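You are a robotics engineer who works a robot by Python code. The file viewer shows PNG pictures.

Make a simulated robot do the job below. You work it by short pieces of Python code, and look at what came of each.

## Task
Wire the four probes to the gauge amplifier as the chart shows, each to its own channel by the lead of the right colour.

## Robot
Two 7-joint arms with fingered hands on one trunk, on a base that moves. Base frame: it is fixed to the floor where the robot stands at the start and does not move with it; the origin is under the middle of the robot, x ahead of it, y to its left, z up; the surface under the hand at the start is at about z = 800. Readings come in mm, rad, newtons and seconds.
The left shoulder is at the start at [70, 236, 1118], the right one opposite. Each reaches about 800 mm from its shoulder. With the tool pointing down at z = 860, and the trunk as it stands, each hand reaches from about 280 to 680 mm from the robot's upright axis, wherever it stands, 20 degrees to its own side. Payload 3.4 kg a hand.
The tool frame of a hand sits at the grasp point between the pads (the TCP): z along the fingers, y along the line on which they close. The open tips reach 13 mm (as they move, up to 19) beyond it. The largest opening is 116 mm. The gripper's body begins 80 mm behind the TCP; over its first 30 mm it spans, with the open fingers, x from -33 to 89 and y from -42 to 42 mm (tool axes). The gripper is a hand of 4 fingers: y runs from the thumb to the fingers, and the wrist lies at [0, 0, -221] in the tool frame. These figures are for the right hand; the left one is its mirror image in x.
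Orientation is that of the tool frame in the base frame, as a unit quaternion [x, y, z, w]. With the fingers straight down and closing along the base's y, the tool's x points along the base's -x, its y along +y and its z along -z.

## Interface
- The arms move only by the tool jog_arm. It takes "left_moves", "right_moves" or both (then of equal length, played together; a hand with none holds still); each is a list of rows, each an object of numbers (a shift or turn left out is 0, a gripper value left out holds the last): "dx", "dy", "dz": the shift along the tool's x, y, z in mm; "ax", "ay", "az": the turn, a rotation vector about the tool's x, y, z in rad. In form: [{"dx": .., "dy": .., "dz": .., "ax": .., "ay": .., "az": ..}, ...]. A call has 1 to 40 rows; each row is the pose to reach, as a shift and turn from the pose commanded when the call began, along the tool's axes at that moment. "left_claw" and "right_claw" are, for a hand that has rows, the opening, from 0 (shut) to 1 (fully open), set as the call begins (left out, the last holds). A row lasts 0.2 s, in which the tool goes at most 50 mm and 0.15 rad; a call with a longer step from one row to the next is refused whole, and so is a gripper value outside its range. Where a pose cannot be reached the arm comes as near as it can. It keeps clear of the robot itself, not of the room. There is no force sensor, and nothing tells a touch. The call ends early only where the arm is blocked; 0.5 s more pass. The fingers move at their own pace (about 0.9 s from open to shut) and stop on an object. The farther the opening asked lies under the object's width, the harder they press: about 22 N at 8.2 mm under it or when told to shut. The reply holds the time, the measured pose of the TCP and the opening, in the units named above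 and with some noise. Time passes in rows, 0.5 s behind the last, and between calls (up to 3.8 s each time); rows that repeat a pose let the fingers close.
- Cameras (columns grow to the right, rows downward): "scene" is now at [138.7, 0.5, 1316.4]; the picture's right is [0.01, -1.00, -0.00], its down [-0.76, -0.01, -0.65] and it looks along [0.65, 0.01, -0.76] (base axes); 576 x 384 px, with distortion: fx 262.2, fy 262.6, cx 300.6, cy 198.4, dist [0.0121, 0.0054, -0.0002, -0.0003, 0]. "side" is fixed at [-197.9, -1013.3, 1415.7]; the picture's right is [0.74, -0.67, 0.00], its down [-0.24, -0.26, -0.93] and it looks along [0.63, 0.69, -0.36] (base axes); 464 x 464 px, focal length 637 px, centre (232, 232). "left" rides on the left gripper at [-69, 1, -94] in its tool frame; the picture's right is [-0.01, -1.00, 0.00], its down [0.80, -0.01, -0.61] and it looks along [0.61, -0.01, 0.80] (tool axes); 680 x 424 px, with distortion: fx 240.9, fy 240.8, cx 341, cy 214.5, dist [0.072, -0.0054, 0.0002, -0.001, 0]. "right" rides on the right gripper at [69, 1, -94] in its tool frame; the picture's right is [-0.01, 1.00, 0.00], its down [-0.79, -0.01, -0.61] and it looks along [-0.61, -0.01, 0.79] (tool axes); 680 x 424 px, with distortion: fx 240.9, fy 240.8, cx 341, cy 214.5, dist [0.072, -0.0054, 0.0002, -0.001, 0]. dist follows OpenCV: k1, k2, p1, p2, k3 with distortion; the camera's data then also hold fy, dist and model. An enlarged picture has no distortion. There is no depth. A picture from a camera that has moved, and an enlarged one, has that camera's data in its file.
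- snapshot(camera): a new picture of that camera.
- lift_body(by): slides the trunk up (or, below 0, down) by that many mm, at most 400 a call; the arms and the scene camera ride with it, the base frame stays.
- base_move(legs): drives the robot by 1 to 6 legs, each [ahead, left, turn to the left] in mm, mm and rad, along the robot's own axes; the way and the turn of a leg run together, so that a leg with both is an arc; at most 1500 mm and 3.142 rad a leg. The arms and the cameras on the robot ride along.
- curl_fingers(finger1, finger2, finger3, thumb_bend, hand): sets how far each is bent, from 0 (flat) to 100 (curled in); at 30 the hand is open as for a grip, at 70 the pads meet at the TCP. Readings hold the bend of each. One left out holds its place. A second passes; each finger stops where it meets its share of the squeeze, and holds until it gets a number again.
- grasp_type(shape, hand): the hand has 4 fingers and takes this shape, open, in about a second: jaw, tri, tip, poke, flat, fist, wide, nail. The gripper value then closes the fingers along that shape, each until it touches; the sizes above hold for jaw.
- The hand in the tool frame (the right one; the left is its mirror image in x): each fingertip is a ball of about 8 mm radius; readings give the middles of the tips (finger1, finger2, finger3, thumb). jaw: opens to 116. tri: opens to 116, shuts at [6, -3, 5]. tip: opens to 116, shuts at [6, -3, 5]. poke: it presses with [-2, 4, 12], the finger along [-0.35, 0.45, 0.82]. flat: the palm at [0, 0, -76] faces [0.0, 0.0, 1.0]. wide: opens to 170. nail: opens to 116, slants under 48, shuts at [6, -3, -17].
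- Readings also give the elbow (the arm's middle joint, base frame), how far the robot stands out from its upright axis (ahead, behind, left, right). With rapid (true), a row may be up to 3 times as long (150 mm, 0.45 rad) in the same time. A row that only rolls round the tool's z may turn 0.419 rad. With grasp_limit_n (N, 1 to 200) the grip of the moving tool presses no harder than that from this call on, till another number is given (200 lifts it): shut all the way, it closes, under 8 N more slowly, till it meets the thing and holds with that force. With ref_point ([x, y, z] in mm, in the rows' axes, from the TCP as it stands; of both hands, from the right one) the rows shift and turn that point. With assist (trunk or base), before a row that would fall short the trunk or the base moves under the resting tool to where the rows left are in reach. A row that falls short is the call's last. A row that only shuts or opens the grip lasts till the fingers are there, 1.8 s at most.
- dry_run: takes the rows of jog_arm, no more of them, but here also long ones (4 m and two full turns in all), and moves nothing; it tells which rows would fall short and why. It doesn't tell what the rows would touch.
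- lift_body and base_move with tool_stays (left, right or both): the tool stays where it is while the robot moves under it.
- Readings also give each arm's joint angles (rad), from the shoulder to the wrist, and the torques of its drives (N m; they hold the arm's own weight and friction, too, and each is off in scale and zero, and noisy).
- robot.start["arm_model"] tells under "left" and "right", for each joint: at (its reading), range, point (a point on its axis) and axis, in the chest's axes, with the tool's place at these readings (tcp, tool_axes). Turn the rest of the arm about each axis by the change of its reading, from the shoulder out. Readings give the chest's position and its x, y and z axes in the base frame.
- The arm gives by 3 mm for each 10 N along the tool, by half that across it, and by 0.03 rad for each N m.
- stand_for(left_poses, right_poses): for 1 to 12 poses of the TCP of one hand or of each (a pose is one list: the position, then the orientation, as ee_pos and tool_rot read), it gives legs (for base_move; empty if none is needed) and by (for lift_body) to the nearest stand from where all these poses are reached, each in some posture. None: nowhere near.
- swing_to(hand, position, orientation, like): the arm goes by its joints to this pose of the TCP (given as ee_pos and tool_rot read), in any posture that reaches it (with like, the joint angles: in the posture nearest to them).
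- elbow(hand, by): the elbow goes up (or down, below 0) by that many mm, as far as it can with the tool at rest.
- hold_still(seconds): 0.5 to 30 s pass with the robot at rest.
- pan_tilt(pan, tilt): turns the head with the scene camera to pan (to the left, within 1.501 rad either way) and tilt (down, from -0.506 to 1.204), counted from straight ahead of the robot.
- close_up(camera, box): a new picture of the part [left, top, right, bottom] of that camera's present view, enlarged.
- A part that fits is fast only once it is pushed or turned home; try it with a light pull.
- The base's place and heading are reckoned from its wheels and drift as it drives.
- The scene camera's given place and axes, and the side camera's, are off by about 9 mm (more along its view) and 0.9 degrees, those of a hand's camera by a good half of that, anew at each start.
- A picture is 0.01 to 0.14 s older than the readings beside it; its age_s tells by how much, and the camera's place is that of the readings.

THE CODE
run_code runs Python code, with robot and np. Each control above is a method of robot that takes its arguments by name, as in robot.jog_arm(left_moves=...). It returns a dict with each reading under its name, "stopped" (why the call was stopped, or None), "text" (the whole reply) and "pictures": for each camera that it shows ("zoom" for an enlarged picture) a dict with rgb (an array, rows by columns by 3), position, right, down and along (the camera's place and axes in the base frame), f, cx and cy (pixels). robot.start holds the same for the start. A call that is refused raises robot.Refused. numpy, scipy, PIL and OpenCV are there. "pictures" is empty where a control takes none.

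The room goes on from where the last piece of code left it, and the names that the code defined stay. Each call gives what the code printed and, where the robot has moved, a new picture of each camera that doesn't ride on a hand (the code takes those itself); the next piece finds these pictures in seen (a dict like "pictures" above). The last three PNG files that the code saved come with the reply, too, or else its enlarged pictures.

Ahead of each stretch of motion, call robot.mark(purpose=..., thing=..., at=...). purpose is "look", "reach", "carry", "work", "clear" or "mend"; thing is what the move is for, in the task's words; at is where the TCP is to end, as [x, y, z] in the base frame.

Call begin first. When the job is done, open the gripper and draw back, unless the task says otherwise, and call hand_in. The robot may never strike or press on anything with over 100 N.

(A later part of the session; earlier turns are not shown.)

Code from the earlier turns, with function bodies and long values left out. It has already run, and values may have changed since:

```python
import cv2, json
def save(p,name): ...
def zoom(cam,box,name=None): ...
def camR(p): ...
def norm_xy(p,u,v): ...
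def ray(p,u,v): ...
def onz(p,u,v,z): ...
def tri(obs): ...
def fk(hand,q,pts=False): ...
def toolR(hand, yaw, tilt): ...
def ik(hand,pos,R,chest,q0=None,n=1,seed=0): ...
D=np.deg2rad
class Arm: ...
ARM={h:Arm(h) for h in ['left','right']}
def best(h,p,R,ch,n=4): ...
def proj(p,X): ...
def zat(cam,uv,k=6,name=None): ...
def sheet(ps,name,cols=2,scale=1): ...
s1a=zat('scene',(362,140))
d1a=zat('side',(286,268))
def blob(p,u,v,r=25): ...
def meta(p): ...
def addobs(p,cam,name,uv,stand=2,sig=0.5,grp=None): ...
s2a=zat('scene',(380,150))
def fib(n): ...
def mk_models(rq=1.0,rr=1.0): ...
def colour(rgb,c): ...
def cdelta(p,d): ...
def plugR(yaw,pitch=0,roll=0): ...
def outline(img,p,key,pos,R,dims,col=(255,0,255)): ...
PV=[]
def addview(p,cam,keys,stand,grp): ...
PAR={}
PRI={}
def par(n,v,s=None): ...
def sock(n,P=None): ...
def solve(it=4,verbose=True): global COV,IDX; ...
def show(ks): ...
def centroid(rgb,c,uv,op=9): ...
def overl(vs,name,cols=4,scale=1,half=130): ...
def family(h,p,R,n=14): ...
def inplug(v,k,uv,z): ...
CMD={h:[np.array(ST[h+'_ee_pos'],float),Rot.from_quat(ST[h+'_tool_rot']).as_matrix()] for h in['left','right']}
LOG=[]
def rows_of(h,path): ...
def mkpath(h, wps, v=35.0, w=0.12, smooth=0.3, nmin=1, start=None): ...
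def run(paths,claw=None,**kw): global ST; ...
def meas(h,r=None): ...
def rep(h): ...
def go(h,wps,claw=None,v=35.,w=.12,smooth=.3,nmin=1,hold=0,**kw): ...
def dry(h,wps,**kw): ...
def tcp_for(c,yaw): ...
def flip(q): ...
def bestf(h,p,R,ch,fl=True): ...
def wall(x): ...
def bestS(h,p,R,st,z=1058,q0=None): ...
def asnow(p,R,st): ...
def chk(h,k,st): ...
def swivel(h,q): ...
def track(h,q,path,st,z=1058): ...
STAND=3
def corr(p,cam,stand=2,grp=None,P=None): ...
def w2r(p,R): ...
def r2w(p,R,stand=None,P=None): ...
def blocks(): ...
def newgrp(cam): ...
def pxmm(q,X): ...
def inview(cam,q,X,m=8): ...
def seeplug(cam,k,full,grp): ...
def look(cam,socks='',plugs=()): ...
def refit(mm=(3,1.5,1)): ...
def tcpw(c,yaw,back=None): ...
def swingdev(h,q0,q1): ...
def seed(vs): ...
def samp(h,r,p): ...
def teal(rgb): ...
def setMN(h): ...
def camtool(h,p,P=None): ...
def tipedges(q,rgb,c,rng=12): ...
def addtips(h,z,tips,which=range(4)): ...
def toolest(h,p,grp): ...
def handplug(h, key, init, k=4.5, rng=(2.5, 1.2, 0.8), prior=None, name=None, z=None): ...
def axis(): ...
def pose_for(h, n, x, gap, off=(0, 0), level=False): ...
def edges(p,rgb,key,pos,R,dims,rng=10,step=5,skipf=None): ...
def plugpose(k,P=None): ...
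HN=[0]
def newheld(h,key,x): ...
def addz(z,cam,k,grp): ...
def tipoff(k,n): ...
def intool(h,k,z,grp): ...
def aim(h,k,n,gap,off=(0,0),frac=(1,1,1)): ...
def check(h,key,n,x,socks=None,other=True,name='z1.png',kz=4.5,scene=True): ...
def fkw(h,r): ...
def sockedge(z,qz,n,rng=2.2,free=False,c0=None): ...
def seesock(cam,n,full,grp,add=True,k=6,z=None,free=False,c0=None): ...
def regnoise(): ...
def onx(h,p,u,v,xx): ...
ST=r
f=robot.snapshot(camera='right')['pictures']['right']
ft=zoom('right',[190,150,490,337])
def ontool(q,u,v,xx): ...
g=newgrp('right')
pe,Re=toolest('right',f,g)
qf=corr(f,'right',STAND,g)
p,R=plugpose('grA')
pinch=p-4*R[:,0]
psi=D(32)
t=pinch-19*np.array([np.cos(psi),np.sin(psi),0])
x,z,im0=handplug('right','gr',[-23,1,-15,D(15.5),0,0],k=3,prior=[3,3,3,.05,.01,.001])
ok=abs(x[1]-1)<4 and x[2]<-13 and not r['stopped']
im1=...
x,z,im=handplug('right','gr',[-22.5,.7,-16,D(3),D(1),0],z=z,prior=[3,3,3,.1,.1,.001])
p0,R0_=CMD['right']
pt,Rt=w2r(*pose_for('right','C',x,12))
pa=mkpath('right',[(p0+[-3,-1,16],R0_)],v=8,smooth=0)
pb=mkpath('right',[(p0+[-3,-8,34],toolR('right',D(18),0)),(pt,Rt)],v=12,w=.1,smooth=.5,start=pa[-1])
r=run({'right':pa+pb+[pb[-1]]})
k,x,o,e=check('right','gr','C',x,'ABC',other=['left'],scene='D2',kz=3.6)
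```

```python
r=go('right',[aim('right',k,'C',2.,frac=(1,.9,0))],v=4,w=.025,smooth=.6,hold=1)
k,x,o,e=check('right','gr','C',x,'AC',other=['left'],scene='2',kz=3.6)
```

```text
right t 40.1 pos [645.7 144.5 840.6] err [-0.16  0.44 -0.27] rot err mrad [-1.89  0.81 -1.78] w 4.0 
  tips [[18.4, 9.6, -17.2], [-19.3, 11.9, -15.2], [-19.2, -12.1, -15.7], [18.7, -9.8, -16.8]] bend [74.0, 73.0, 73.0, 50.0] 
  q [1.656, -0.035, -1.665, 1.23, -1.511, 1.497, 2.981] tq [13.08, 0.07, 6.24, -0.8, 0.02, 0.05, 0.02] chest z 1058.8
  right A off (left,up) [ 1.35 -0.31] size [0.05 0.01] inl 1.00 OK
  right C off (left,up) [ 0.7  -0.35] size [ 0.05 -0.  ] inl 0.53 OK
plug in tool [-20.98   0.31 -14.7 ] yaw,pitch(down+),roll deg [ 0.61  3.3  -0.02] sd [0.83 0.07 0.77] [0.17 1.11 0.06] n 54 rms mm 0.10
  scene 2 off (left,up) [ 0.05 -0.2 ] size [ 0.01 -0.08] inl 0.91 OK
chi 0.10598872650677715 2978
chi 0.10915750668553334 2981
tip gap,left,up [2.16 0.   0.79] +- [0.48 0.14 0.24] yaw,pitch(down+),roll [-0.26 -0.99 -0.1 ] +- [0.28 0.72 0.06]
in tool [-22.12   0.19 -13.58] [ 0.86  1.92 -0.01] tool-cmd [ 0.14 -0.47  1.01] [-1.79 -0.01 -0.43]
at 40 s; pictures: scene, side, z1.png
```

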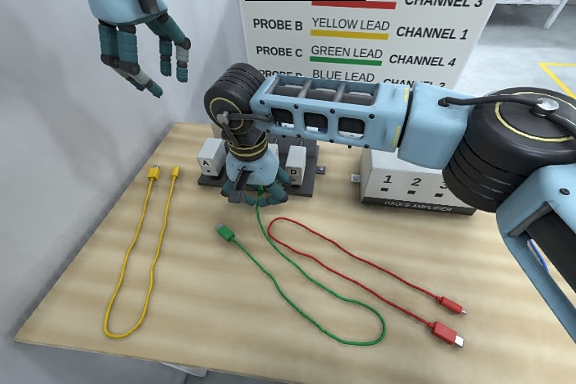

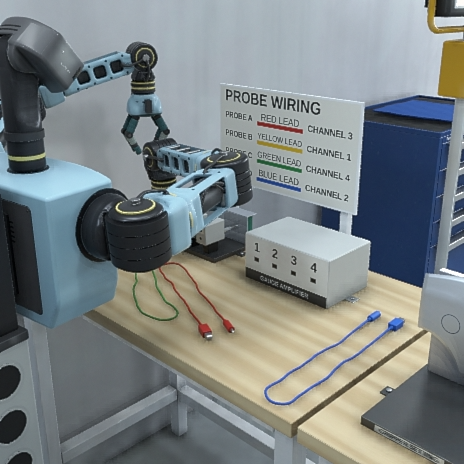

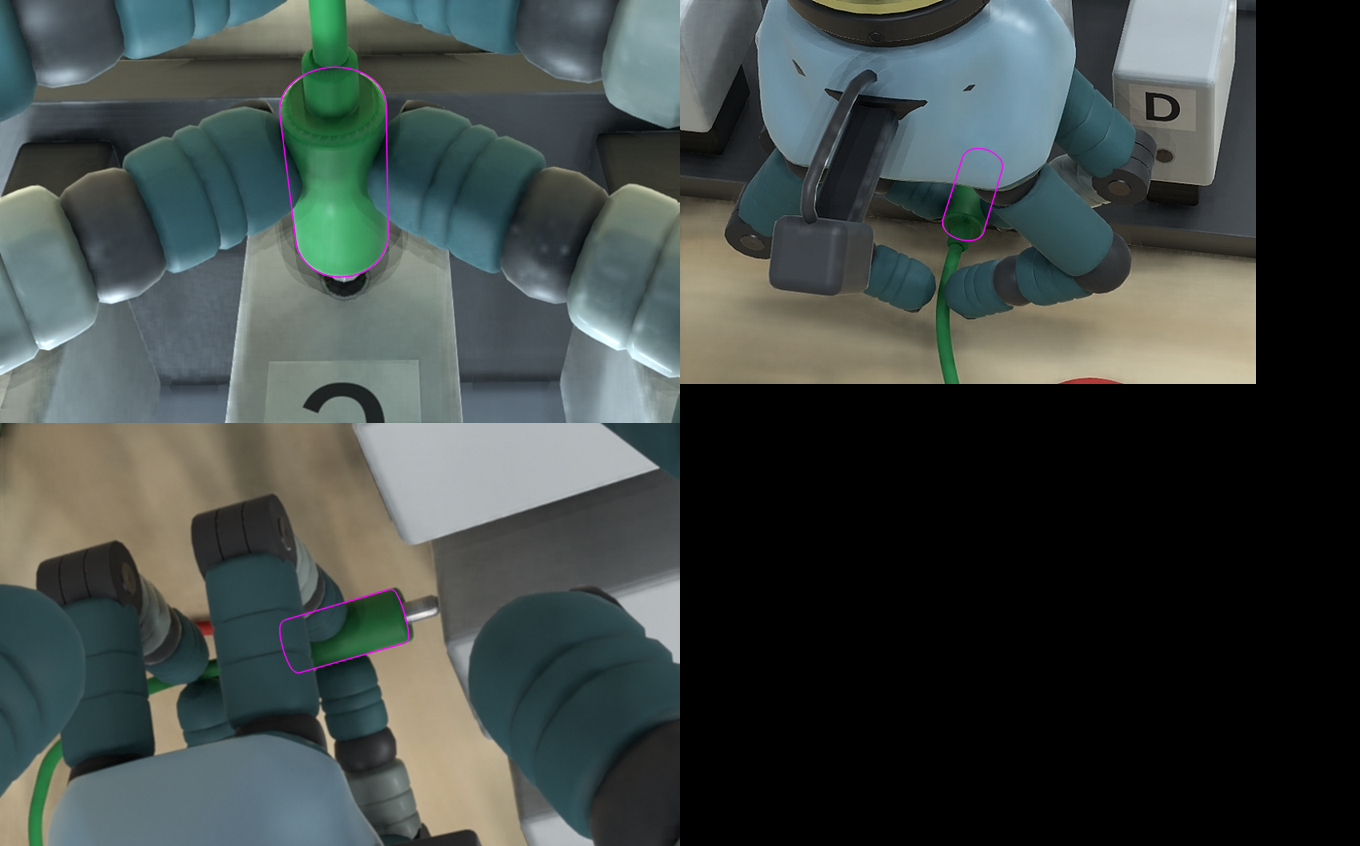

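```python
robot.mark(purpose='work',thing='green lead, round plug, into probe C',at=[659,145,840])
xprev=x.copy()
r=go('right',[aim('right',k,'C',1.,off=(0,0),frac=(0,0,0)),aim('right',k,'C',-4.,off=(0,-.2),frac=(0,0,0))],v=2.,smooth=.2)
def safecheck(*a,**kw):
    try: return check(*a,**kw)
    except Exception as ex:
        print('check failed',repr(ex));kk='P'+a[1]+str(HN[0]);PAR.pop(kk,None);PRI.pop(kk,None);PV[:]=[v for v in PV if v['keys']!=[kk[1:]]]
        save(robot.snapshot(camera=a[0])['pictures'][a[0]],'z1.png');return None,a[3],None,None
k,x,o,e=safecheck('right','gr','C',x,'A',other=['left'],scene='2',kz=3.6)
```

```text
right t 41.4 pos [650.4 144.3 839.7] err [-1.61 -0.11 -0.18] rot err mrad [-1.89  0.81 -1.78] w 3.6 
  tips [[18.4, 9.6, -17.2], [-18.9, 10.9, -15.9], [-19.2, -12.1, -15.7], [18.7, -9.8, -16.8]] bend [74.0, 73.0, 73.0, 50.0] 
  q [1.653, -0.044, -1.667, 1.204, -1.511, 1.496, 2.962] tq [12.93, 2.0, 5.49, -1.42, -0.8, -0.23, -0.01] chest z 1058.6
  right A off (left,up) [-0.17  0.67] size [ 0.03 -0.01] inl 1.00 OK
plug in tool [-20.96   0.13 -14.79] yaw,pitch(down+),roll deg [ 0.32  2.5  -0.01] sd [1.02 0.1  0.93] [0.22 1.32 0.06] n 46 rms mm 0.09
  scene 2 off (left,up) [ 0.01 -0.16] size [ 0.01 -0.11] inl 1.00 OK
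chi 0.11552262555113033 3049
chi 0.1138459788691576 3050
tip gap,left,up [-1.46 -0.31  0.92] +- [0.57 0.31 0.37] yaw,pitch(down+),roll [-0.67 -1.14 -0.02] +- [0.29 0.7  0.06]
in tool [-21.48   0.07 -14.31] [ 0.42  1.74 -0.01] tool-cmd [-1.67 -0.58  1.43] [-0.82  0.48  0.04]
at 41 s; pictures: scene, side, z1.png
```

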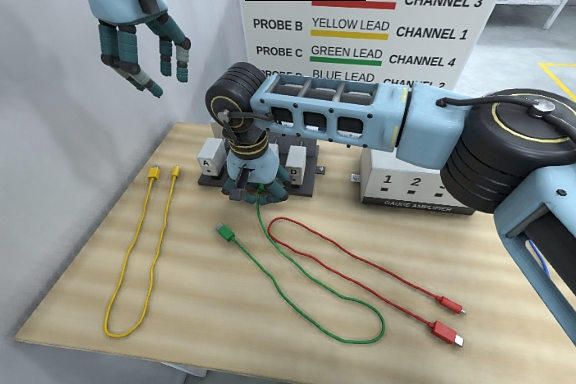

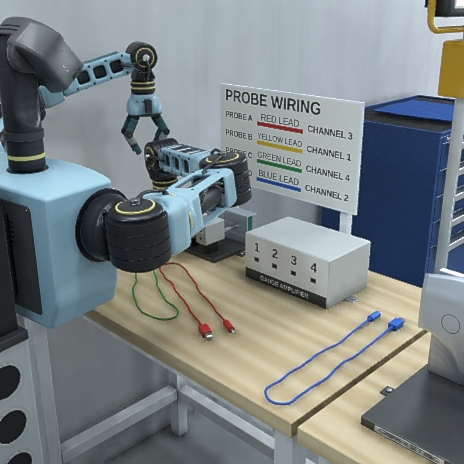

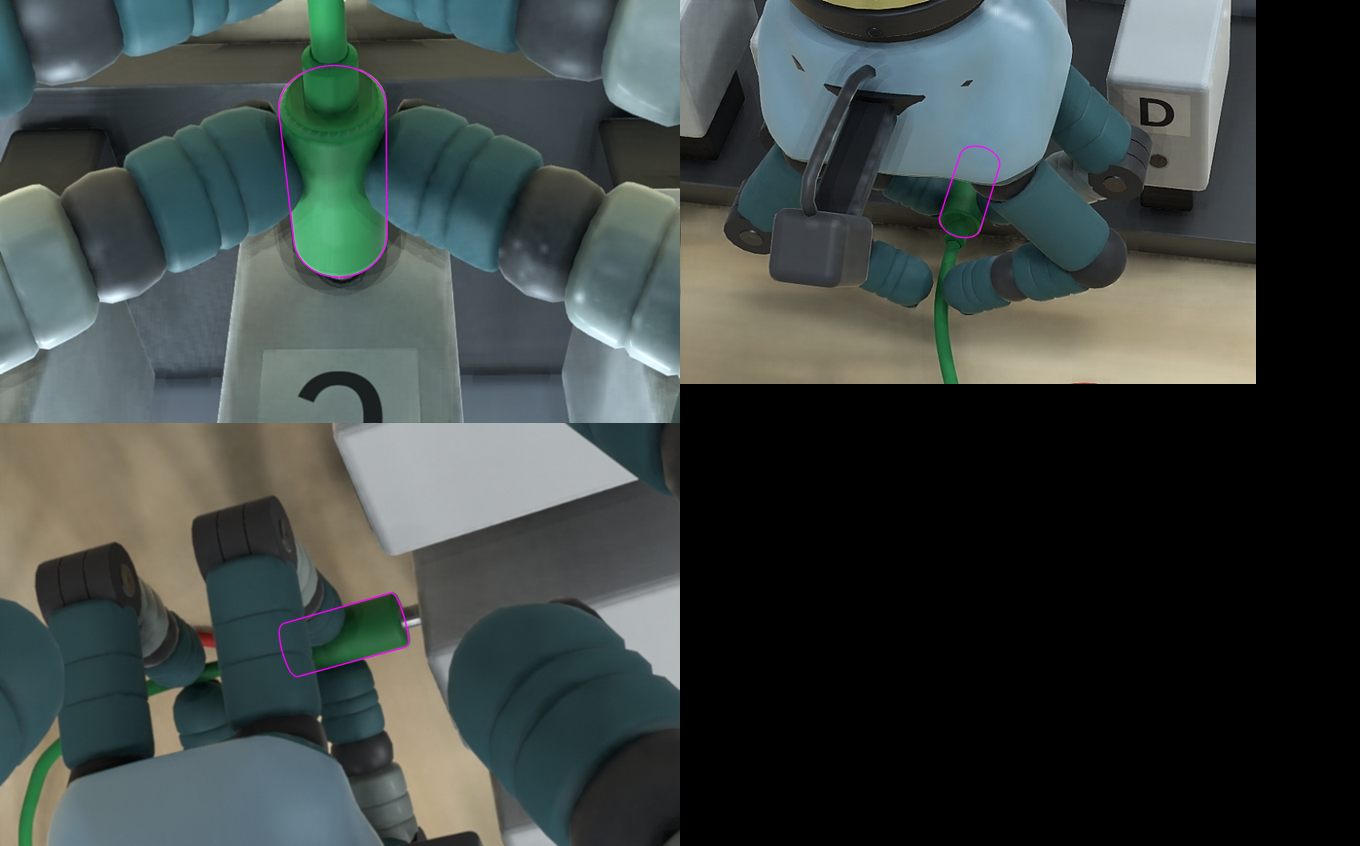

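```python
def force(h,r=None,ref=None):
    r=r or ST;T,R,P,A=ARM[h].fk(r[h+'_joint angles']);C=np.array(r['chest axes']).T
    pt=T+R@(x[:3]);J=np.cross(A,pt-P)/1000;d=np.array(r[h+'_joint torques'])-np.array(ref[h+'_joint torques'])
    w=1/np.array([.5,.5,.35,.35,.06,.06,.06]);F=C@np.linalg.lstsq(J*w[:,None],d*w,rcond=None)[0];a,l,y=axis()
    print('force on the plug (in,left,up) N',np.array([F@a,F@l,F[2]]));return F@a
REF=LOG[-2];force('right',ST,REF)
def nudge(h,da,dl=0,du=0):
    a,l,y=axis();p,R=r2w(*CMD[h]);return w2r(p+a*da+l*dl+[0,0,du],R)
r=go('right',[nudge('right',2.5,.15,-.6)],v=1.3,smooth=0);force('right',ST,REF)
k,x,o,e=safecheck('right','gr','C',x,'A',other=['left'],scene='2',kz=3.6)
```

```text
force on the plug (in,left,up) N [ 4.47  0.53 -2.24]
right t 42.2 pos [651.3 146.  840.2] err [-3.2   1.3   0.92] rot err mrad [-1.85 -1.19 -1.78] w 3.6 
  tips [[18.4, 9.6, -17.2], [-19.2, 10.8, -17.4], [-19.2, -10.4, -17.3], [18.7, -9.8, -16.8]] bend [74.0, 73.0, 73.0, 50.0] 
  q [1.651, -0.049, -1.667, 1.19, -1.511, 1.496, 2.955] tq [13.67, 1.37, 5.73, -2.33, -1.14, -0.52, 0.0] chest z 1058.6
force on the plug (in,left,up) N [ 6.26  1.59 -1.58]
  right A off (left,up) [ 1.71 -2.47] size [0.08 0.02] inl 1.00 OK
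plug in tool [-20.62   0.03 -15.05] yaw,pitch(down+),roll deg [-0.78  2.5  -0.01] sd [0.98 0.1  0.89] [0.21 1.23 0.06] n 39 rms mm 0.07
  scene 2 off (left,up) [ 0.07 -0.07] size [ 0.02 -0.06] inl 0.91 OK
chi 0.11868726336295757 3111
chi 0.11919036252015598 3110
tip gap,left,up [-2.42 -0.44  0.97] +- [0.6  0.32 0.4 ] yaw,pitch(down+),roll [-1.96 -0.92 -0.01] +- [0.33 0.76 0.06]
in tool [-21.2    0.   -14.52] [-0.87  2.02 -0.04] tool-cmd [-2.94 -0.23  1.73] [-1.1  -0.48  0.06]
at 42 s; pictures: scene, side, z1.png
```

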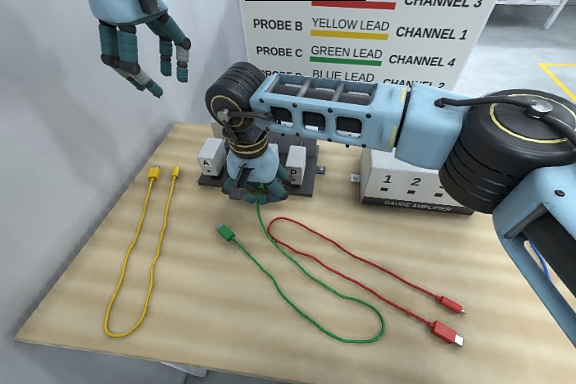

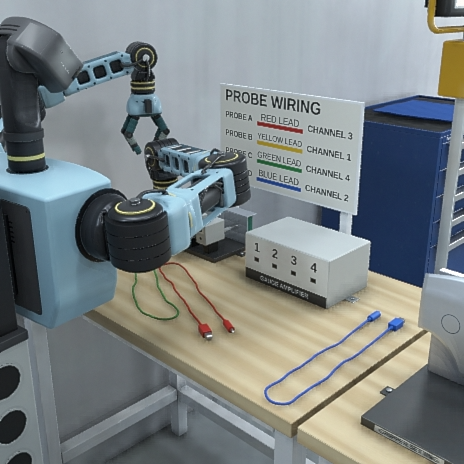

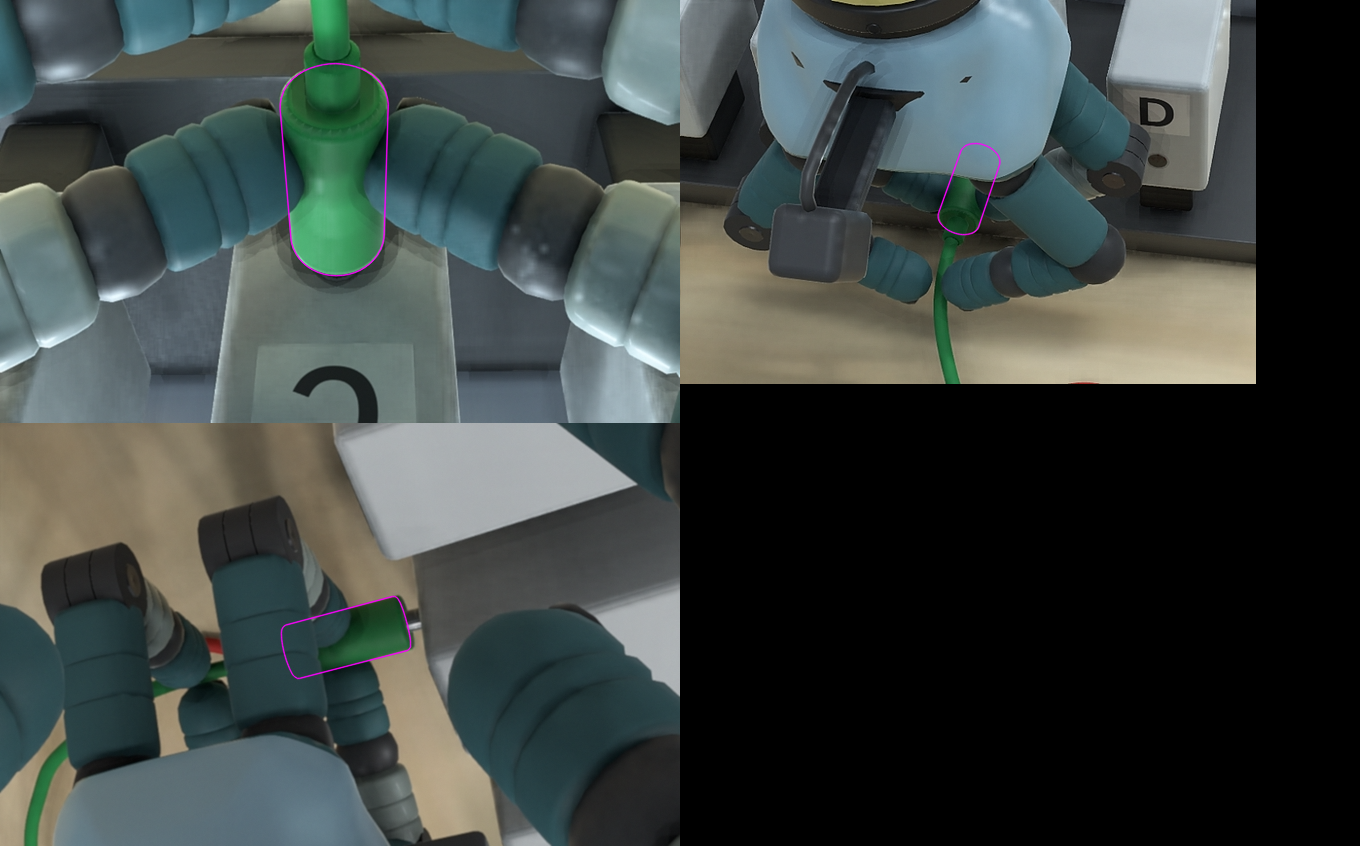

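```python
r=go('right',[nudge('right',2.5,-.8,-.5)],v=1.3,smooth=0);force('right',ST,REF)
k,x,o,e=safecheck('right','gr','C',x,'A',other=['left'],scene='2',kz=3.6)
```

```text
right t 43.1 pos [653.  144.4 839.3] err [-4.04  0.35  0.52] rot err mrad [ 0.1 -1.2  0.3] w 3.6 
  tips [[18.4, 9.6, -17.2], [-19.2, 10.8, -17.4], [-19.2, -10.4, -17.3], [18.7, -9.8, -16.8]] bend [74.0, 73.0, 73.0, 50.0] 
  q [1.649, -0.049, -1.669, 1.183, -1.513, 1.494, 2.946] tq [13.93, 2.88, 5.19, -3.42, -1.8, -0.57, -0.04] chest z 1059.7
force on the plug (in,left,up) N [ 9.64  1.11 -2.44]
  right A off (left,up) [1.09 0.02] size [0.07 0.01] inl 1.00 OK
plug in tool [-20.51   0.09 -14.94] yaw,pitch(down+),roll deg [-0.62  2.12 -0.04] sd [0.99 0.11 0.9 ] [0.23 1.26 0.06] n 38 rms mm 0.05
  scene 2 off (left,up) [-0.04 -0.11] size [ 0.01 -0.11] inl 0.93 OK
chi 0.12004511596634053 3144
chi 0.12333779377445585 3148
tip gap,left,up [-3.01 -0.7   1.32] +- [0.63 0.36 0.47] yaw,pitch(down+),roll [-1.4  -0.72 -0.13] +- [0.41 0.85 0.06]
in tool [-20.76   0.03 -14.75] [-0.47  2.32 -0.04] tool-cmd [-4.36 -0.06  2.39] [-2.78 -2.32  2.92]
at 43 s; pictures: scene, side, z1.png
```

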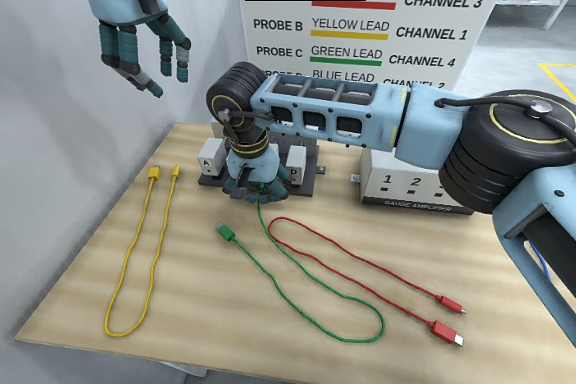

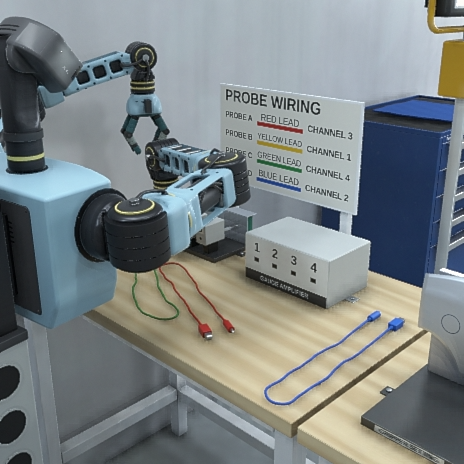

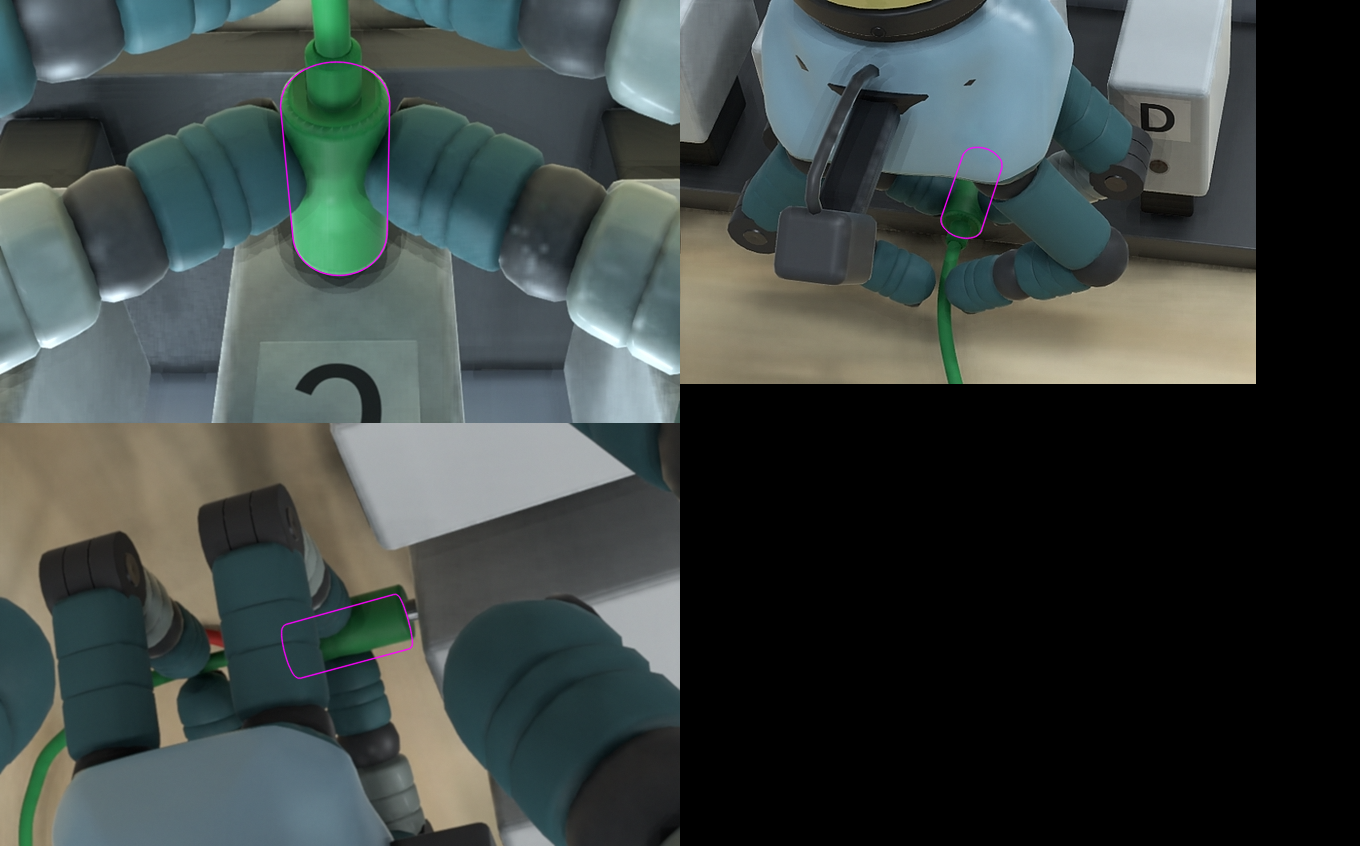

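```python
vl=[v for v in PV if v['cam']=='left' and v['keys']==[k]][0];gL=vl['grp']
fl=robot.snapshot(camera='left')['pictures']['left'];save(fl,'z2.png')
vs=[seeplug('left',kk,fl,gL) for kk in('yr','gq')];vs=[v for v in vs if v]
vl['E']={};seed(vs);refit((1.5,1))
vl['frozen']=False
for v in PV:
    if v['keys']==[k]: v['frozen']=False
refit((2,1,.7));tipoff(k,'C');print(PAR['n'+gL],corr(fl,'left',STAND,gL)['position'])
ims=[]
for v in [u for u in PV if u['cam']=='left' and u['keys'][0][:2]=='gr' and u['keys'][0][2:].isdigit()][-5:]:
    q=corr(v['p'],'left',STAND,v['grp']);im=v['rgb'].copy();c=proj(q,sock('C')).astype(int)
    cr=cv2.resize(im[c[1]-100:c[1]+50,c[0]-90:c[0]+40],None,fx=3,fy=3,interpolation=cv2.INTER_CUBIC);ims.append(cr)
sheet(ims,'z1.png',cols=5);overl(vs+[vl],'z3.png',half=170)
```

```text
chi 0.12071913558473552 3143
chi 0.12557577194402095 3214
chi 0.12499586106317667 3215
chi 0.1348315262256443 3243
chi 0.1295272098318643 3244
chi 0.1310794472051384 3247
tip gap,left,up [-4.33  0.04  0.39] +- [0.2  0.26 0.33] yaw,pitch(down+),roll [-1.34 -1.62 -0.13] +- [0.34 0.65 0.06]
[-0.06  0.13 -0.15 -0.    0.   -0.  ] [ 720.89  365.25 1135.58]
at 43 s; pictures: z2.png, z1.png, z3.png
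```

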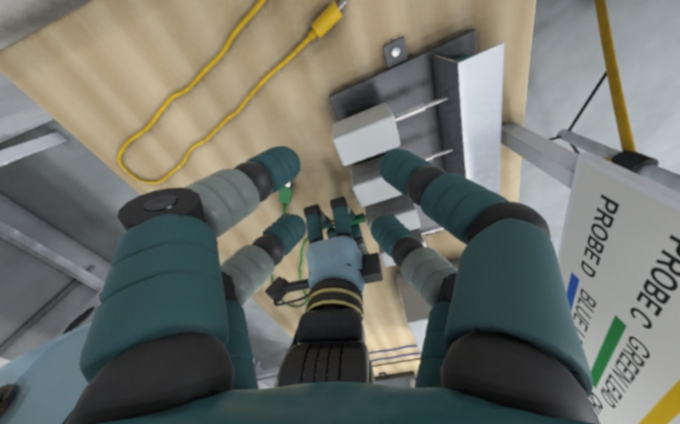

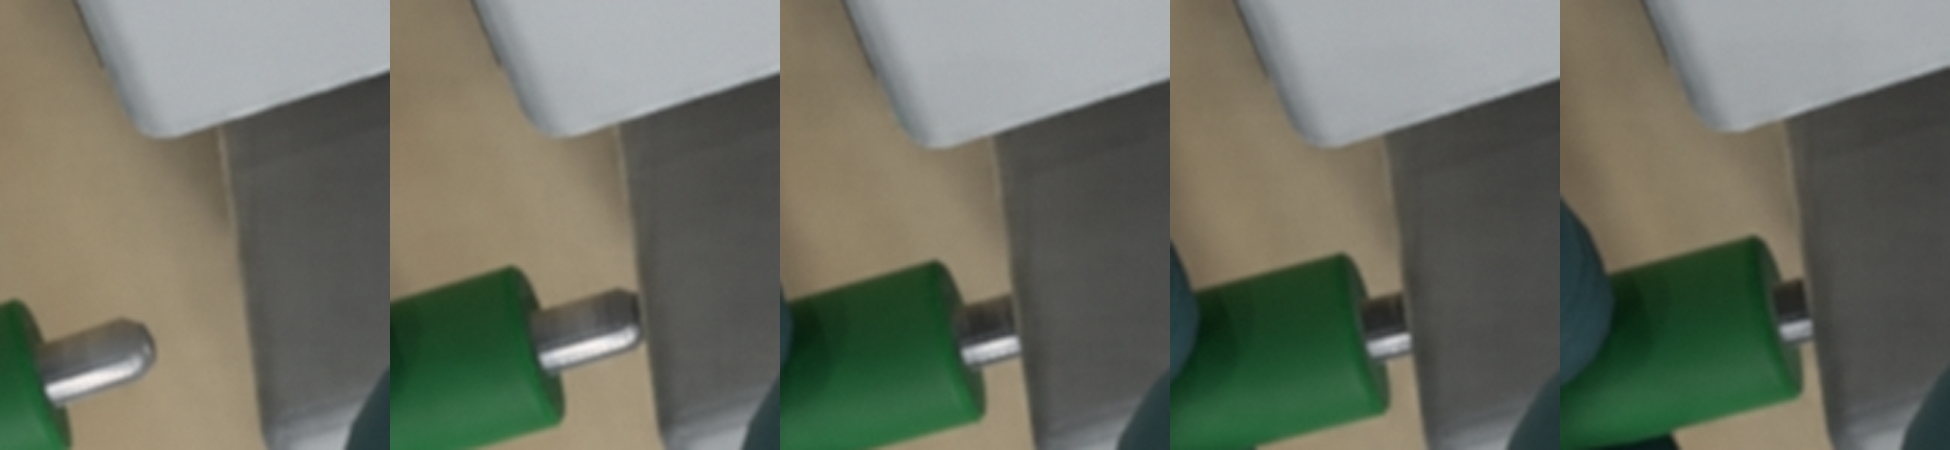

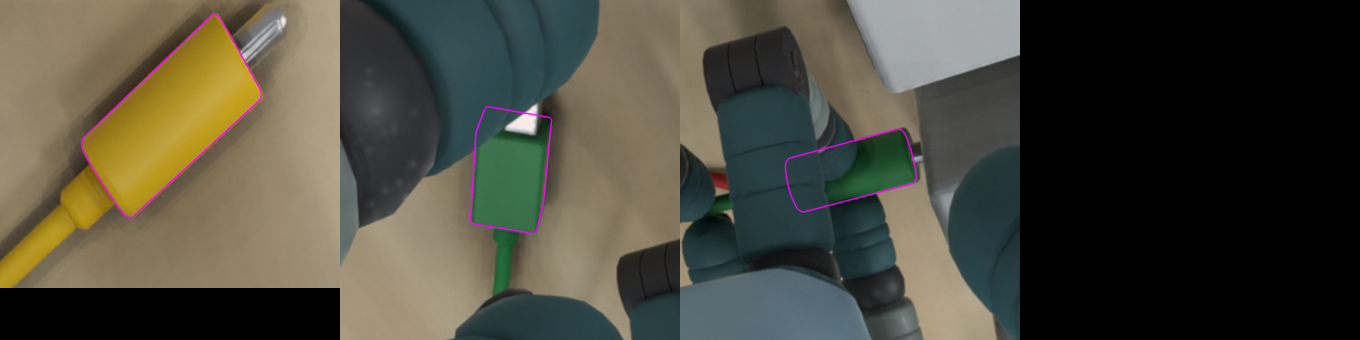

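```python
PV[:]=[u for u in PV if u is not vs[1]]
def quick(h,key,name='z1.png',kz=3.6,other='left',n='C'):
    f=robot.snapshot(camera=h)['pictures'][h];z=zat(h,proj(camtool(h,f),x[:3]+toolR(h,0,0).T@[9,0,0]),kz);ims=[z['rgb']]
    try: x1,_,im=handplug(h,key,x,z=z,prior=[3,3,3,.1,.15,.1 if key[1]=='q' else .001]);ims=[im]
    except Exception as ex: print('no fit');x1=x
    if other:
        fo=robot.snapshot(camera=other)['pictures'][other];ims.append(zat(other,proj(corr(fo,other,STAND),sock(n)-[15,0,0]))['rgb'])
    sheet(ims,name);return x1
r=go('right',[nudge('right',3.,-.5,-.4)],v=1.5,smooth=0);force('right',ST,REF)
x=quick('right','gr')
```

```text
right t 44.3 pos [656.4 144.  840. ] err [-3.67  0.28  1.62] rot err mrad [ 0.09 -3.2   2.3 ] w 3.2 
  tips [[18.4, 9.6, -17.2], [-19.2, 10.8, -17.4], [-19.2, -10.4, -17.3], [18.7, -9.8, -16.8]] bend [74.0, 73.0, 73.0, 50.0] 
  q [1.649, -0.051, -1.669, 1.171, -1.513, 1.494, 2.936] tq [14.28, 3.02, 5.0, -3.4, -1.7, -0.37, 0.02] chest z 1059.7
force on the plug (in,left,up) N [ 8.93  0.13 -1.86]
plug in tool [-20.59   0.27 -14.71] yaw,pitch(down+),roll deg [ 0.42  0.81 -0.04] sd [0.63 0.08 0.6 ] [0.23 0.97 0.06] n 23 rms mm 0.07
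at 44 s; pictures: scene, side, z1.png
```

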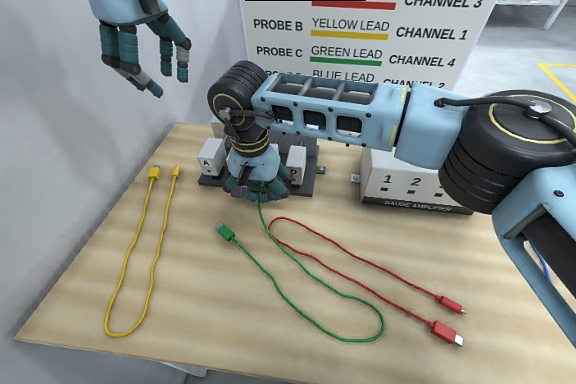

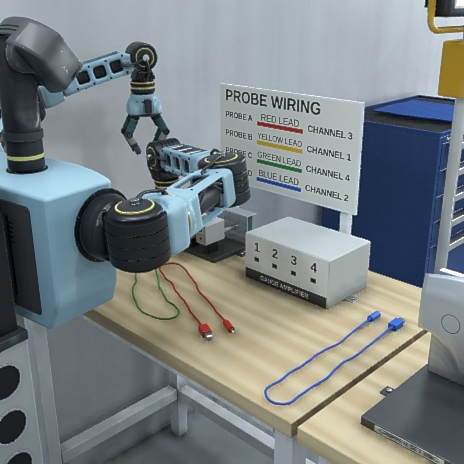

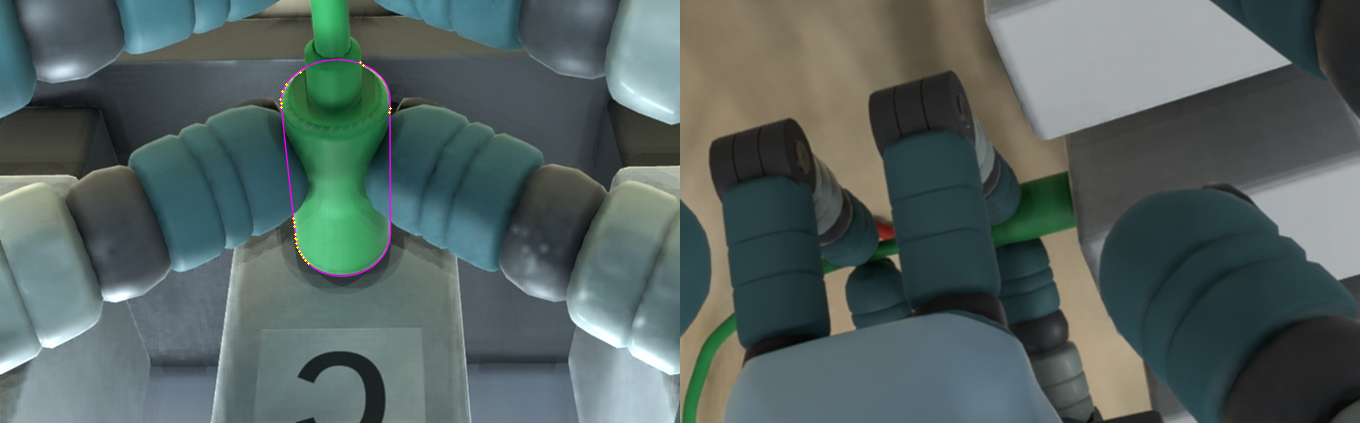

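```python
r=go('right',[nudge('right',4.,0,-.3)],v=2,smooth=0);force('right',ST,REF)
k,x,o,e=safecheck('right','gr','C',x,'A',other=[],scene='2',kz=3.6)
```

```text
right t 45.4 pos [659.3 144.5 839.6] err [-4.76  0.55  1.52] rot err mrad [ 2.03 -3.17  4.35] w 3.2 
  tips [[18.4, 9.6, -17.2], [-19.2, 10.8, -17.4], [-19.2, -10.4, -17.3], [18.7, -9.8, -16.8]] bend [74.0, 73.0, 73.0, 50.0] 
  q [1.648, -0.054, -1.669, 1.155, -1.511, 1.496, 2.922] tq [15.06, 5.42, 4.23, -5.16, -2.95, -0.77, 0.04] chest z 1059.0
force on the plug (in,left,up) N [15.52  0.45 -3.19]
  right A off (left,up) [-1.36  0.77] size [ 0.01 -0.03] inl 1.00 OK
plug in tool [-19.98   0.31 -15.03] yaw,pitch(down+),roll deg [ 0.67  3.92 -0.04] sd [0.61 0.09 0.63] [0.35 1.36 0.06] n 17 rms mm 0.05
  scene 2 off (left,up) [ 0.04 -0.09] size [ 0.01 -0.1 ] inl 0.98 OK
chi 0.12510393324947536 3239
chi 0.12497614358790532 3239
tip gap,left,up [-8.78 -0.38  0.93] +- [1.03 0.52 1.33] yaw,pitch(down+),roll [-0.26  0.13 -0.09] +- [0.62 2.47 0.06]
in tool [-20.77   0.24 -14.3 ] [ 0.57  3.25 -0.05] tool-cmd [-5.65 -0.12  3.6 ] [-1.06 -3.71  4.51]
at 45 s; pictures: scene, side, z1.png
```

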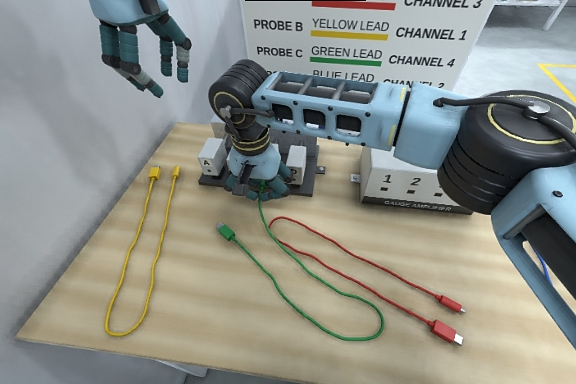

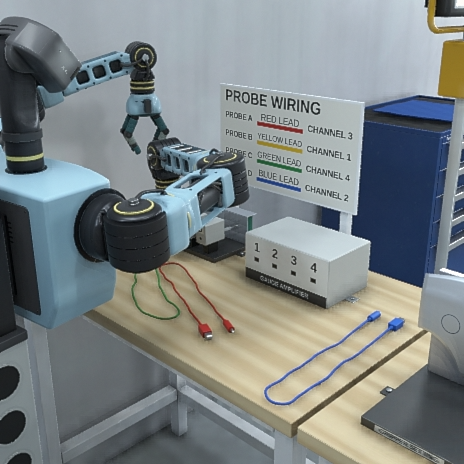

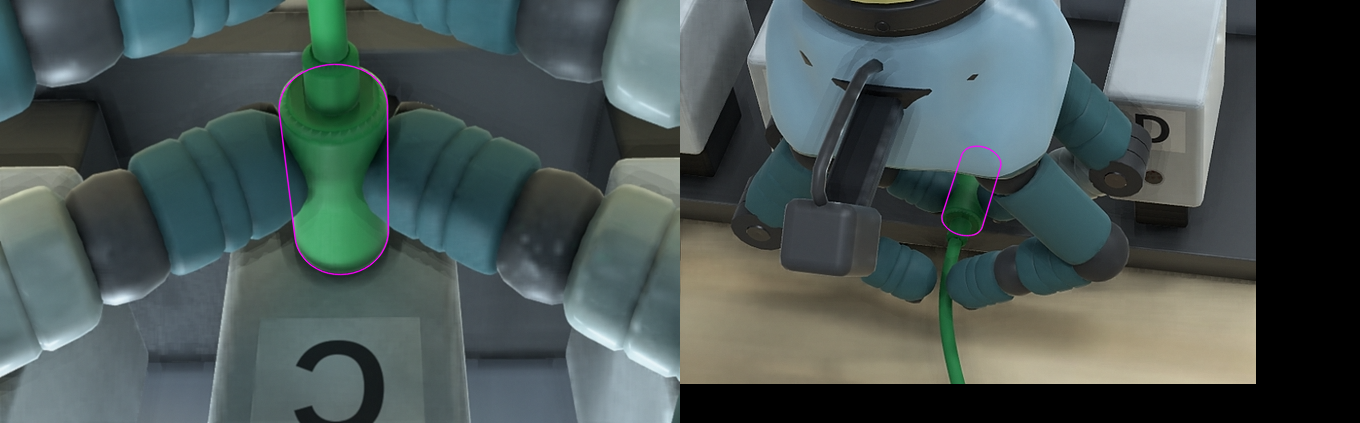

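```python
r=go('right',[nudge('right',-8.3,.5,1.2)],v=3,smooth=.3);force('right',ST,REF)
k,x,o,e=safecheck('right','gr','C',x,'A',other=[],scene='2',kz=3.6)
```

```text
right t 46.6 pos [656.6 143.9 840.2] err [ 0.86 -0.07  0.92] rot err mrad [-1.9  -1.24  0.25] w 4.6 
  tips [[18.4, 9.6, -17.2], [-19.2, 10.8, -17.4], [-19.2, -10.4, -17.3], [18.8, -10.4, -18.5]] bend [74.0, 73.0, 73.0, 49.0] 
  q [1.651, -0.047, -1.667, 1.18, -1.513, 1.496, 2.943] tq [11.76, 0.12, 5.33, 0.26, 0.48, 0.42, 0.12] chest z 1058.7
force on the plug (in,left,up) N [-2.24 -1.34 -2.27]
  right A off (left,up) [0.17 0.59] size [ 0.03 -0.  ] inl 1.00 OK
plug in tool [-20.3    0.4  -14.79] yaw,pitch(down+),roll deg [ 1.1  -1.54 -0.05] sd [0.61 0.07 0.56] [0.31 1.1  0.06] n 18 rms mm 0.02
  scene 2 off (left,up) [0.12 0.09] size [ 0.01 -0.09] inl 0.93 OK
chi 0.1307402465811055 3267
chi 0.1246175832555905 3262
tip gap,left,up [-8.93 -0.42  1.22] +- [1.02 0.47 1.26] yaw,pitch(down+),roll [-0.26 -2.47 -0.19] +- [0.55 2.18 0.06]
in tool [-22.13   0.31 -13.96] [ 0.75  0.49 -0.06] tool-cmd [ 1.44 -0.23  1.93] [-2.5  -0.98  1.37]
at 47 s; pictures: scene, side, z1.png
```

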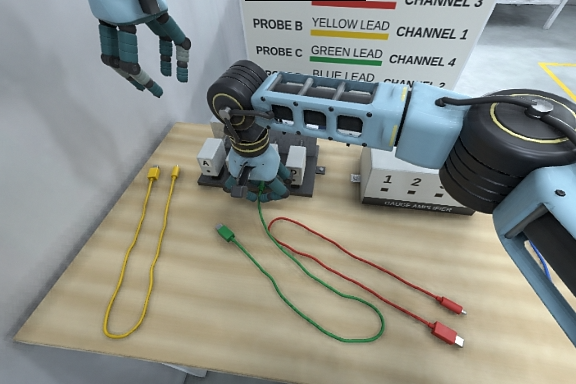

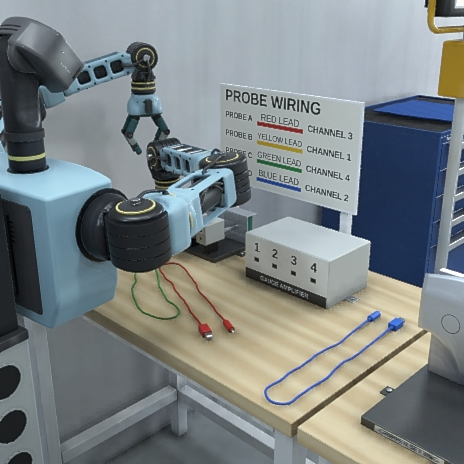

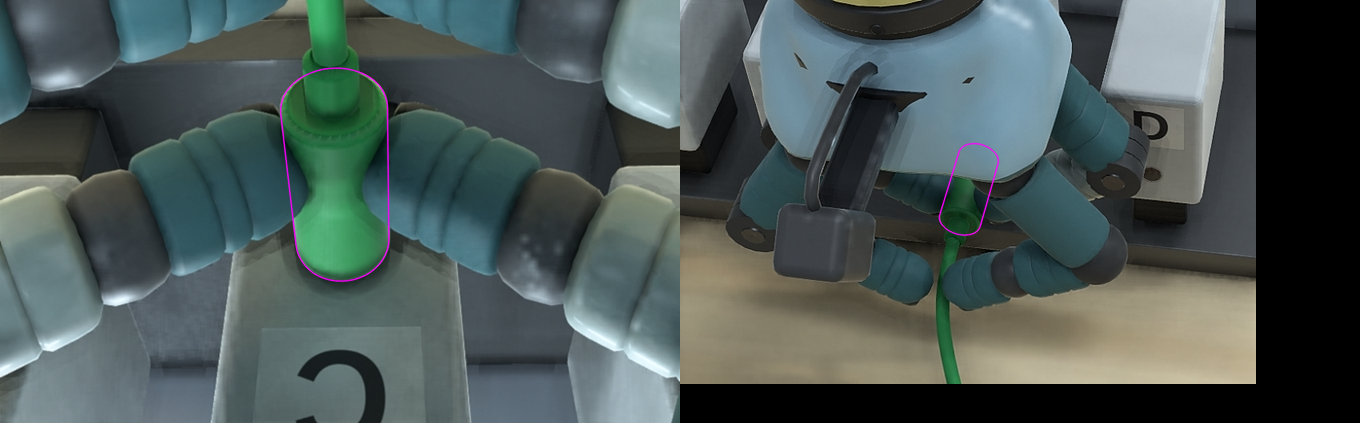

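```python
robot.mark(purpose='clear',thing='green lead, round plug',at=[645,146,868])
p0,R0_=CMD['right']
r=run({'right':[(p0,R0_)]*2},{'right':.215})
print(onz(corr(s2a,'scene'),40,97,900),tri([(corr(s1a,'scene',1),62,110),(corr(d1a,'side'),0,28)]))
robot.mark(purpose='reach',thing='green lead, flat plug',at=[565,175,793])
def grasp_tcp(k,h=0,back=23.):
    p,R=plugpose(k);t=p-back*R[:,0];t[2]=PAR['zt'][0]-9.2+h;return t,PAR['P'+k][2]
t,y=grasp_tcp('gq')
r=go('right',[(p0+[-4,0,24],R0_),w2r([615,158,872],toolR('right',D(22),0)),w2r(t+[6,-2,62],toolR('right',y-.1,0)),w2r(t+[0,0,35],toolR('right',y,0))],claw=.25,v=20,smooth=.6)
f,i,v=look('right','AB',['gq']);fs=robot.snapshot(camera='scene')['pictures']['scene']
fl=robot.snapshot(camera='left')['pictures']['left'];zl=zat('left',proj(corr(fl,'left',STAND),sock('C')-[30,0,0]),5)
sheet([f,zl,zat('scene',proj(corr(fs,'scene',STAND),sock('C')-[30,0,0])),zat('side',proj(corr(seen['side'],'side'),sock('C')-[22,0,0]))],'z1.png')
```

```text
right t 48.0 pos [655.9 143.9 838.2] err [ 0.16 -0.07 -1.08] rot err mrad [-1.98  2.81  0.22] w 22.9 
  tips [[19.8, 21.1, -16.9], [-18.5, 11.8, -23.5], [-18.7, -12.3, -23.4], [18.2, -21.2, -16.8]] bend [66.0, 74.0, 73.0, 48.0] 
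  q [1.651, -0.047, -1.667, 1.182, -1.511, 1.497, 2.944] tq [12.74, 0.26, 5.76, -0.31, -0.08, 0.01, 0.08] chest z 1058.7
[720.02 -80.93 900.  ] (array([711.16, -59.57, 906.5 ]), [0.7, 0.7])
right t 51.4 pos [565.1 175.9 827.3] err [-0.25  0.91  0.17] rot err mrad [ 0.    0.   -5.84] w 28.4 
  tips [[19.0, 21.6, -16.8], [-18.7, 21.8, -16.9], [-19.8, -23.1, -18.1], [18.8, -22.4, -17.2]] bend [64.0, 64.0, 64.0, 48.0] 
  q [1.616, -0.136, -1.646, 1.325, -1.51, 1.504, 2.164] tq [10.98, 0.38, 5.99, -0.42, -0.07, -0.02, 0.0] chest z 1058.8
  right A off (left,up) [-0.48  0.02] size [ 0.02 -0.01] inl 1.00 OK
  right B not found
at 51 s; pictures: scene, side, z1.png
```

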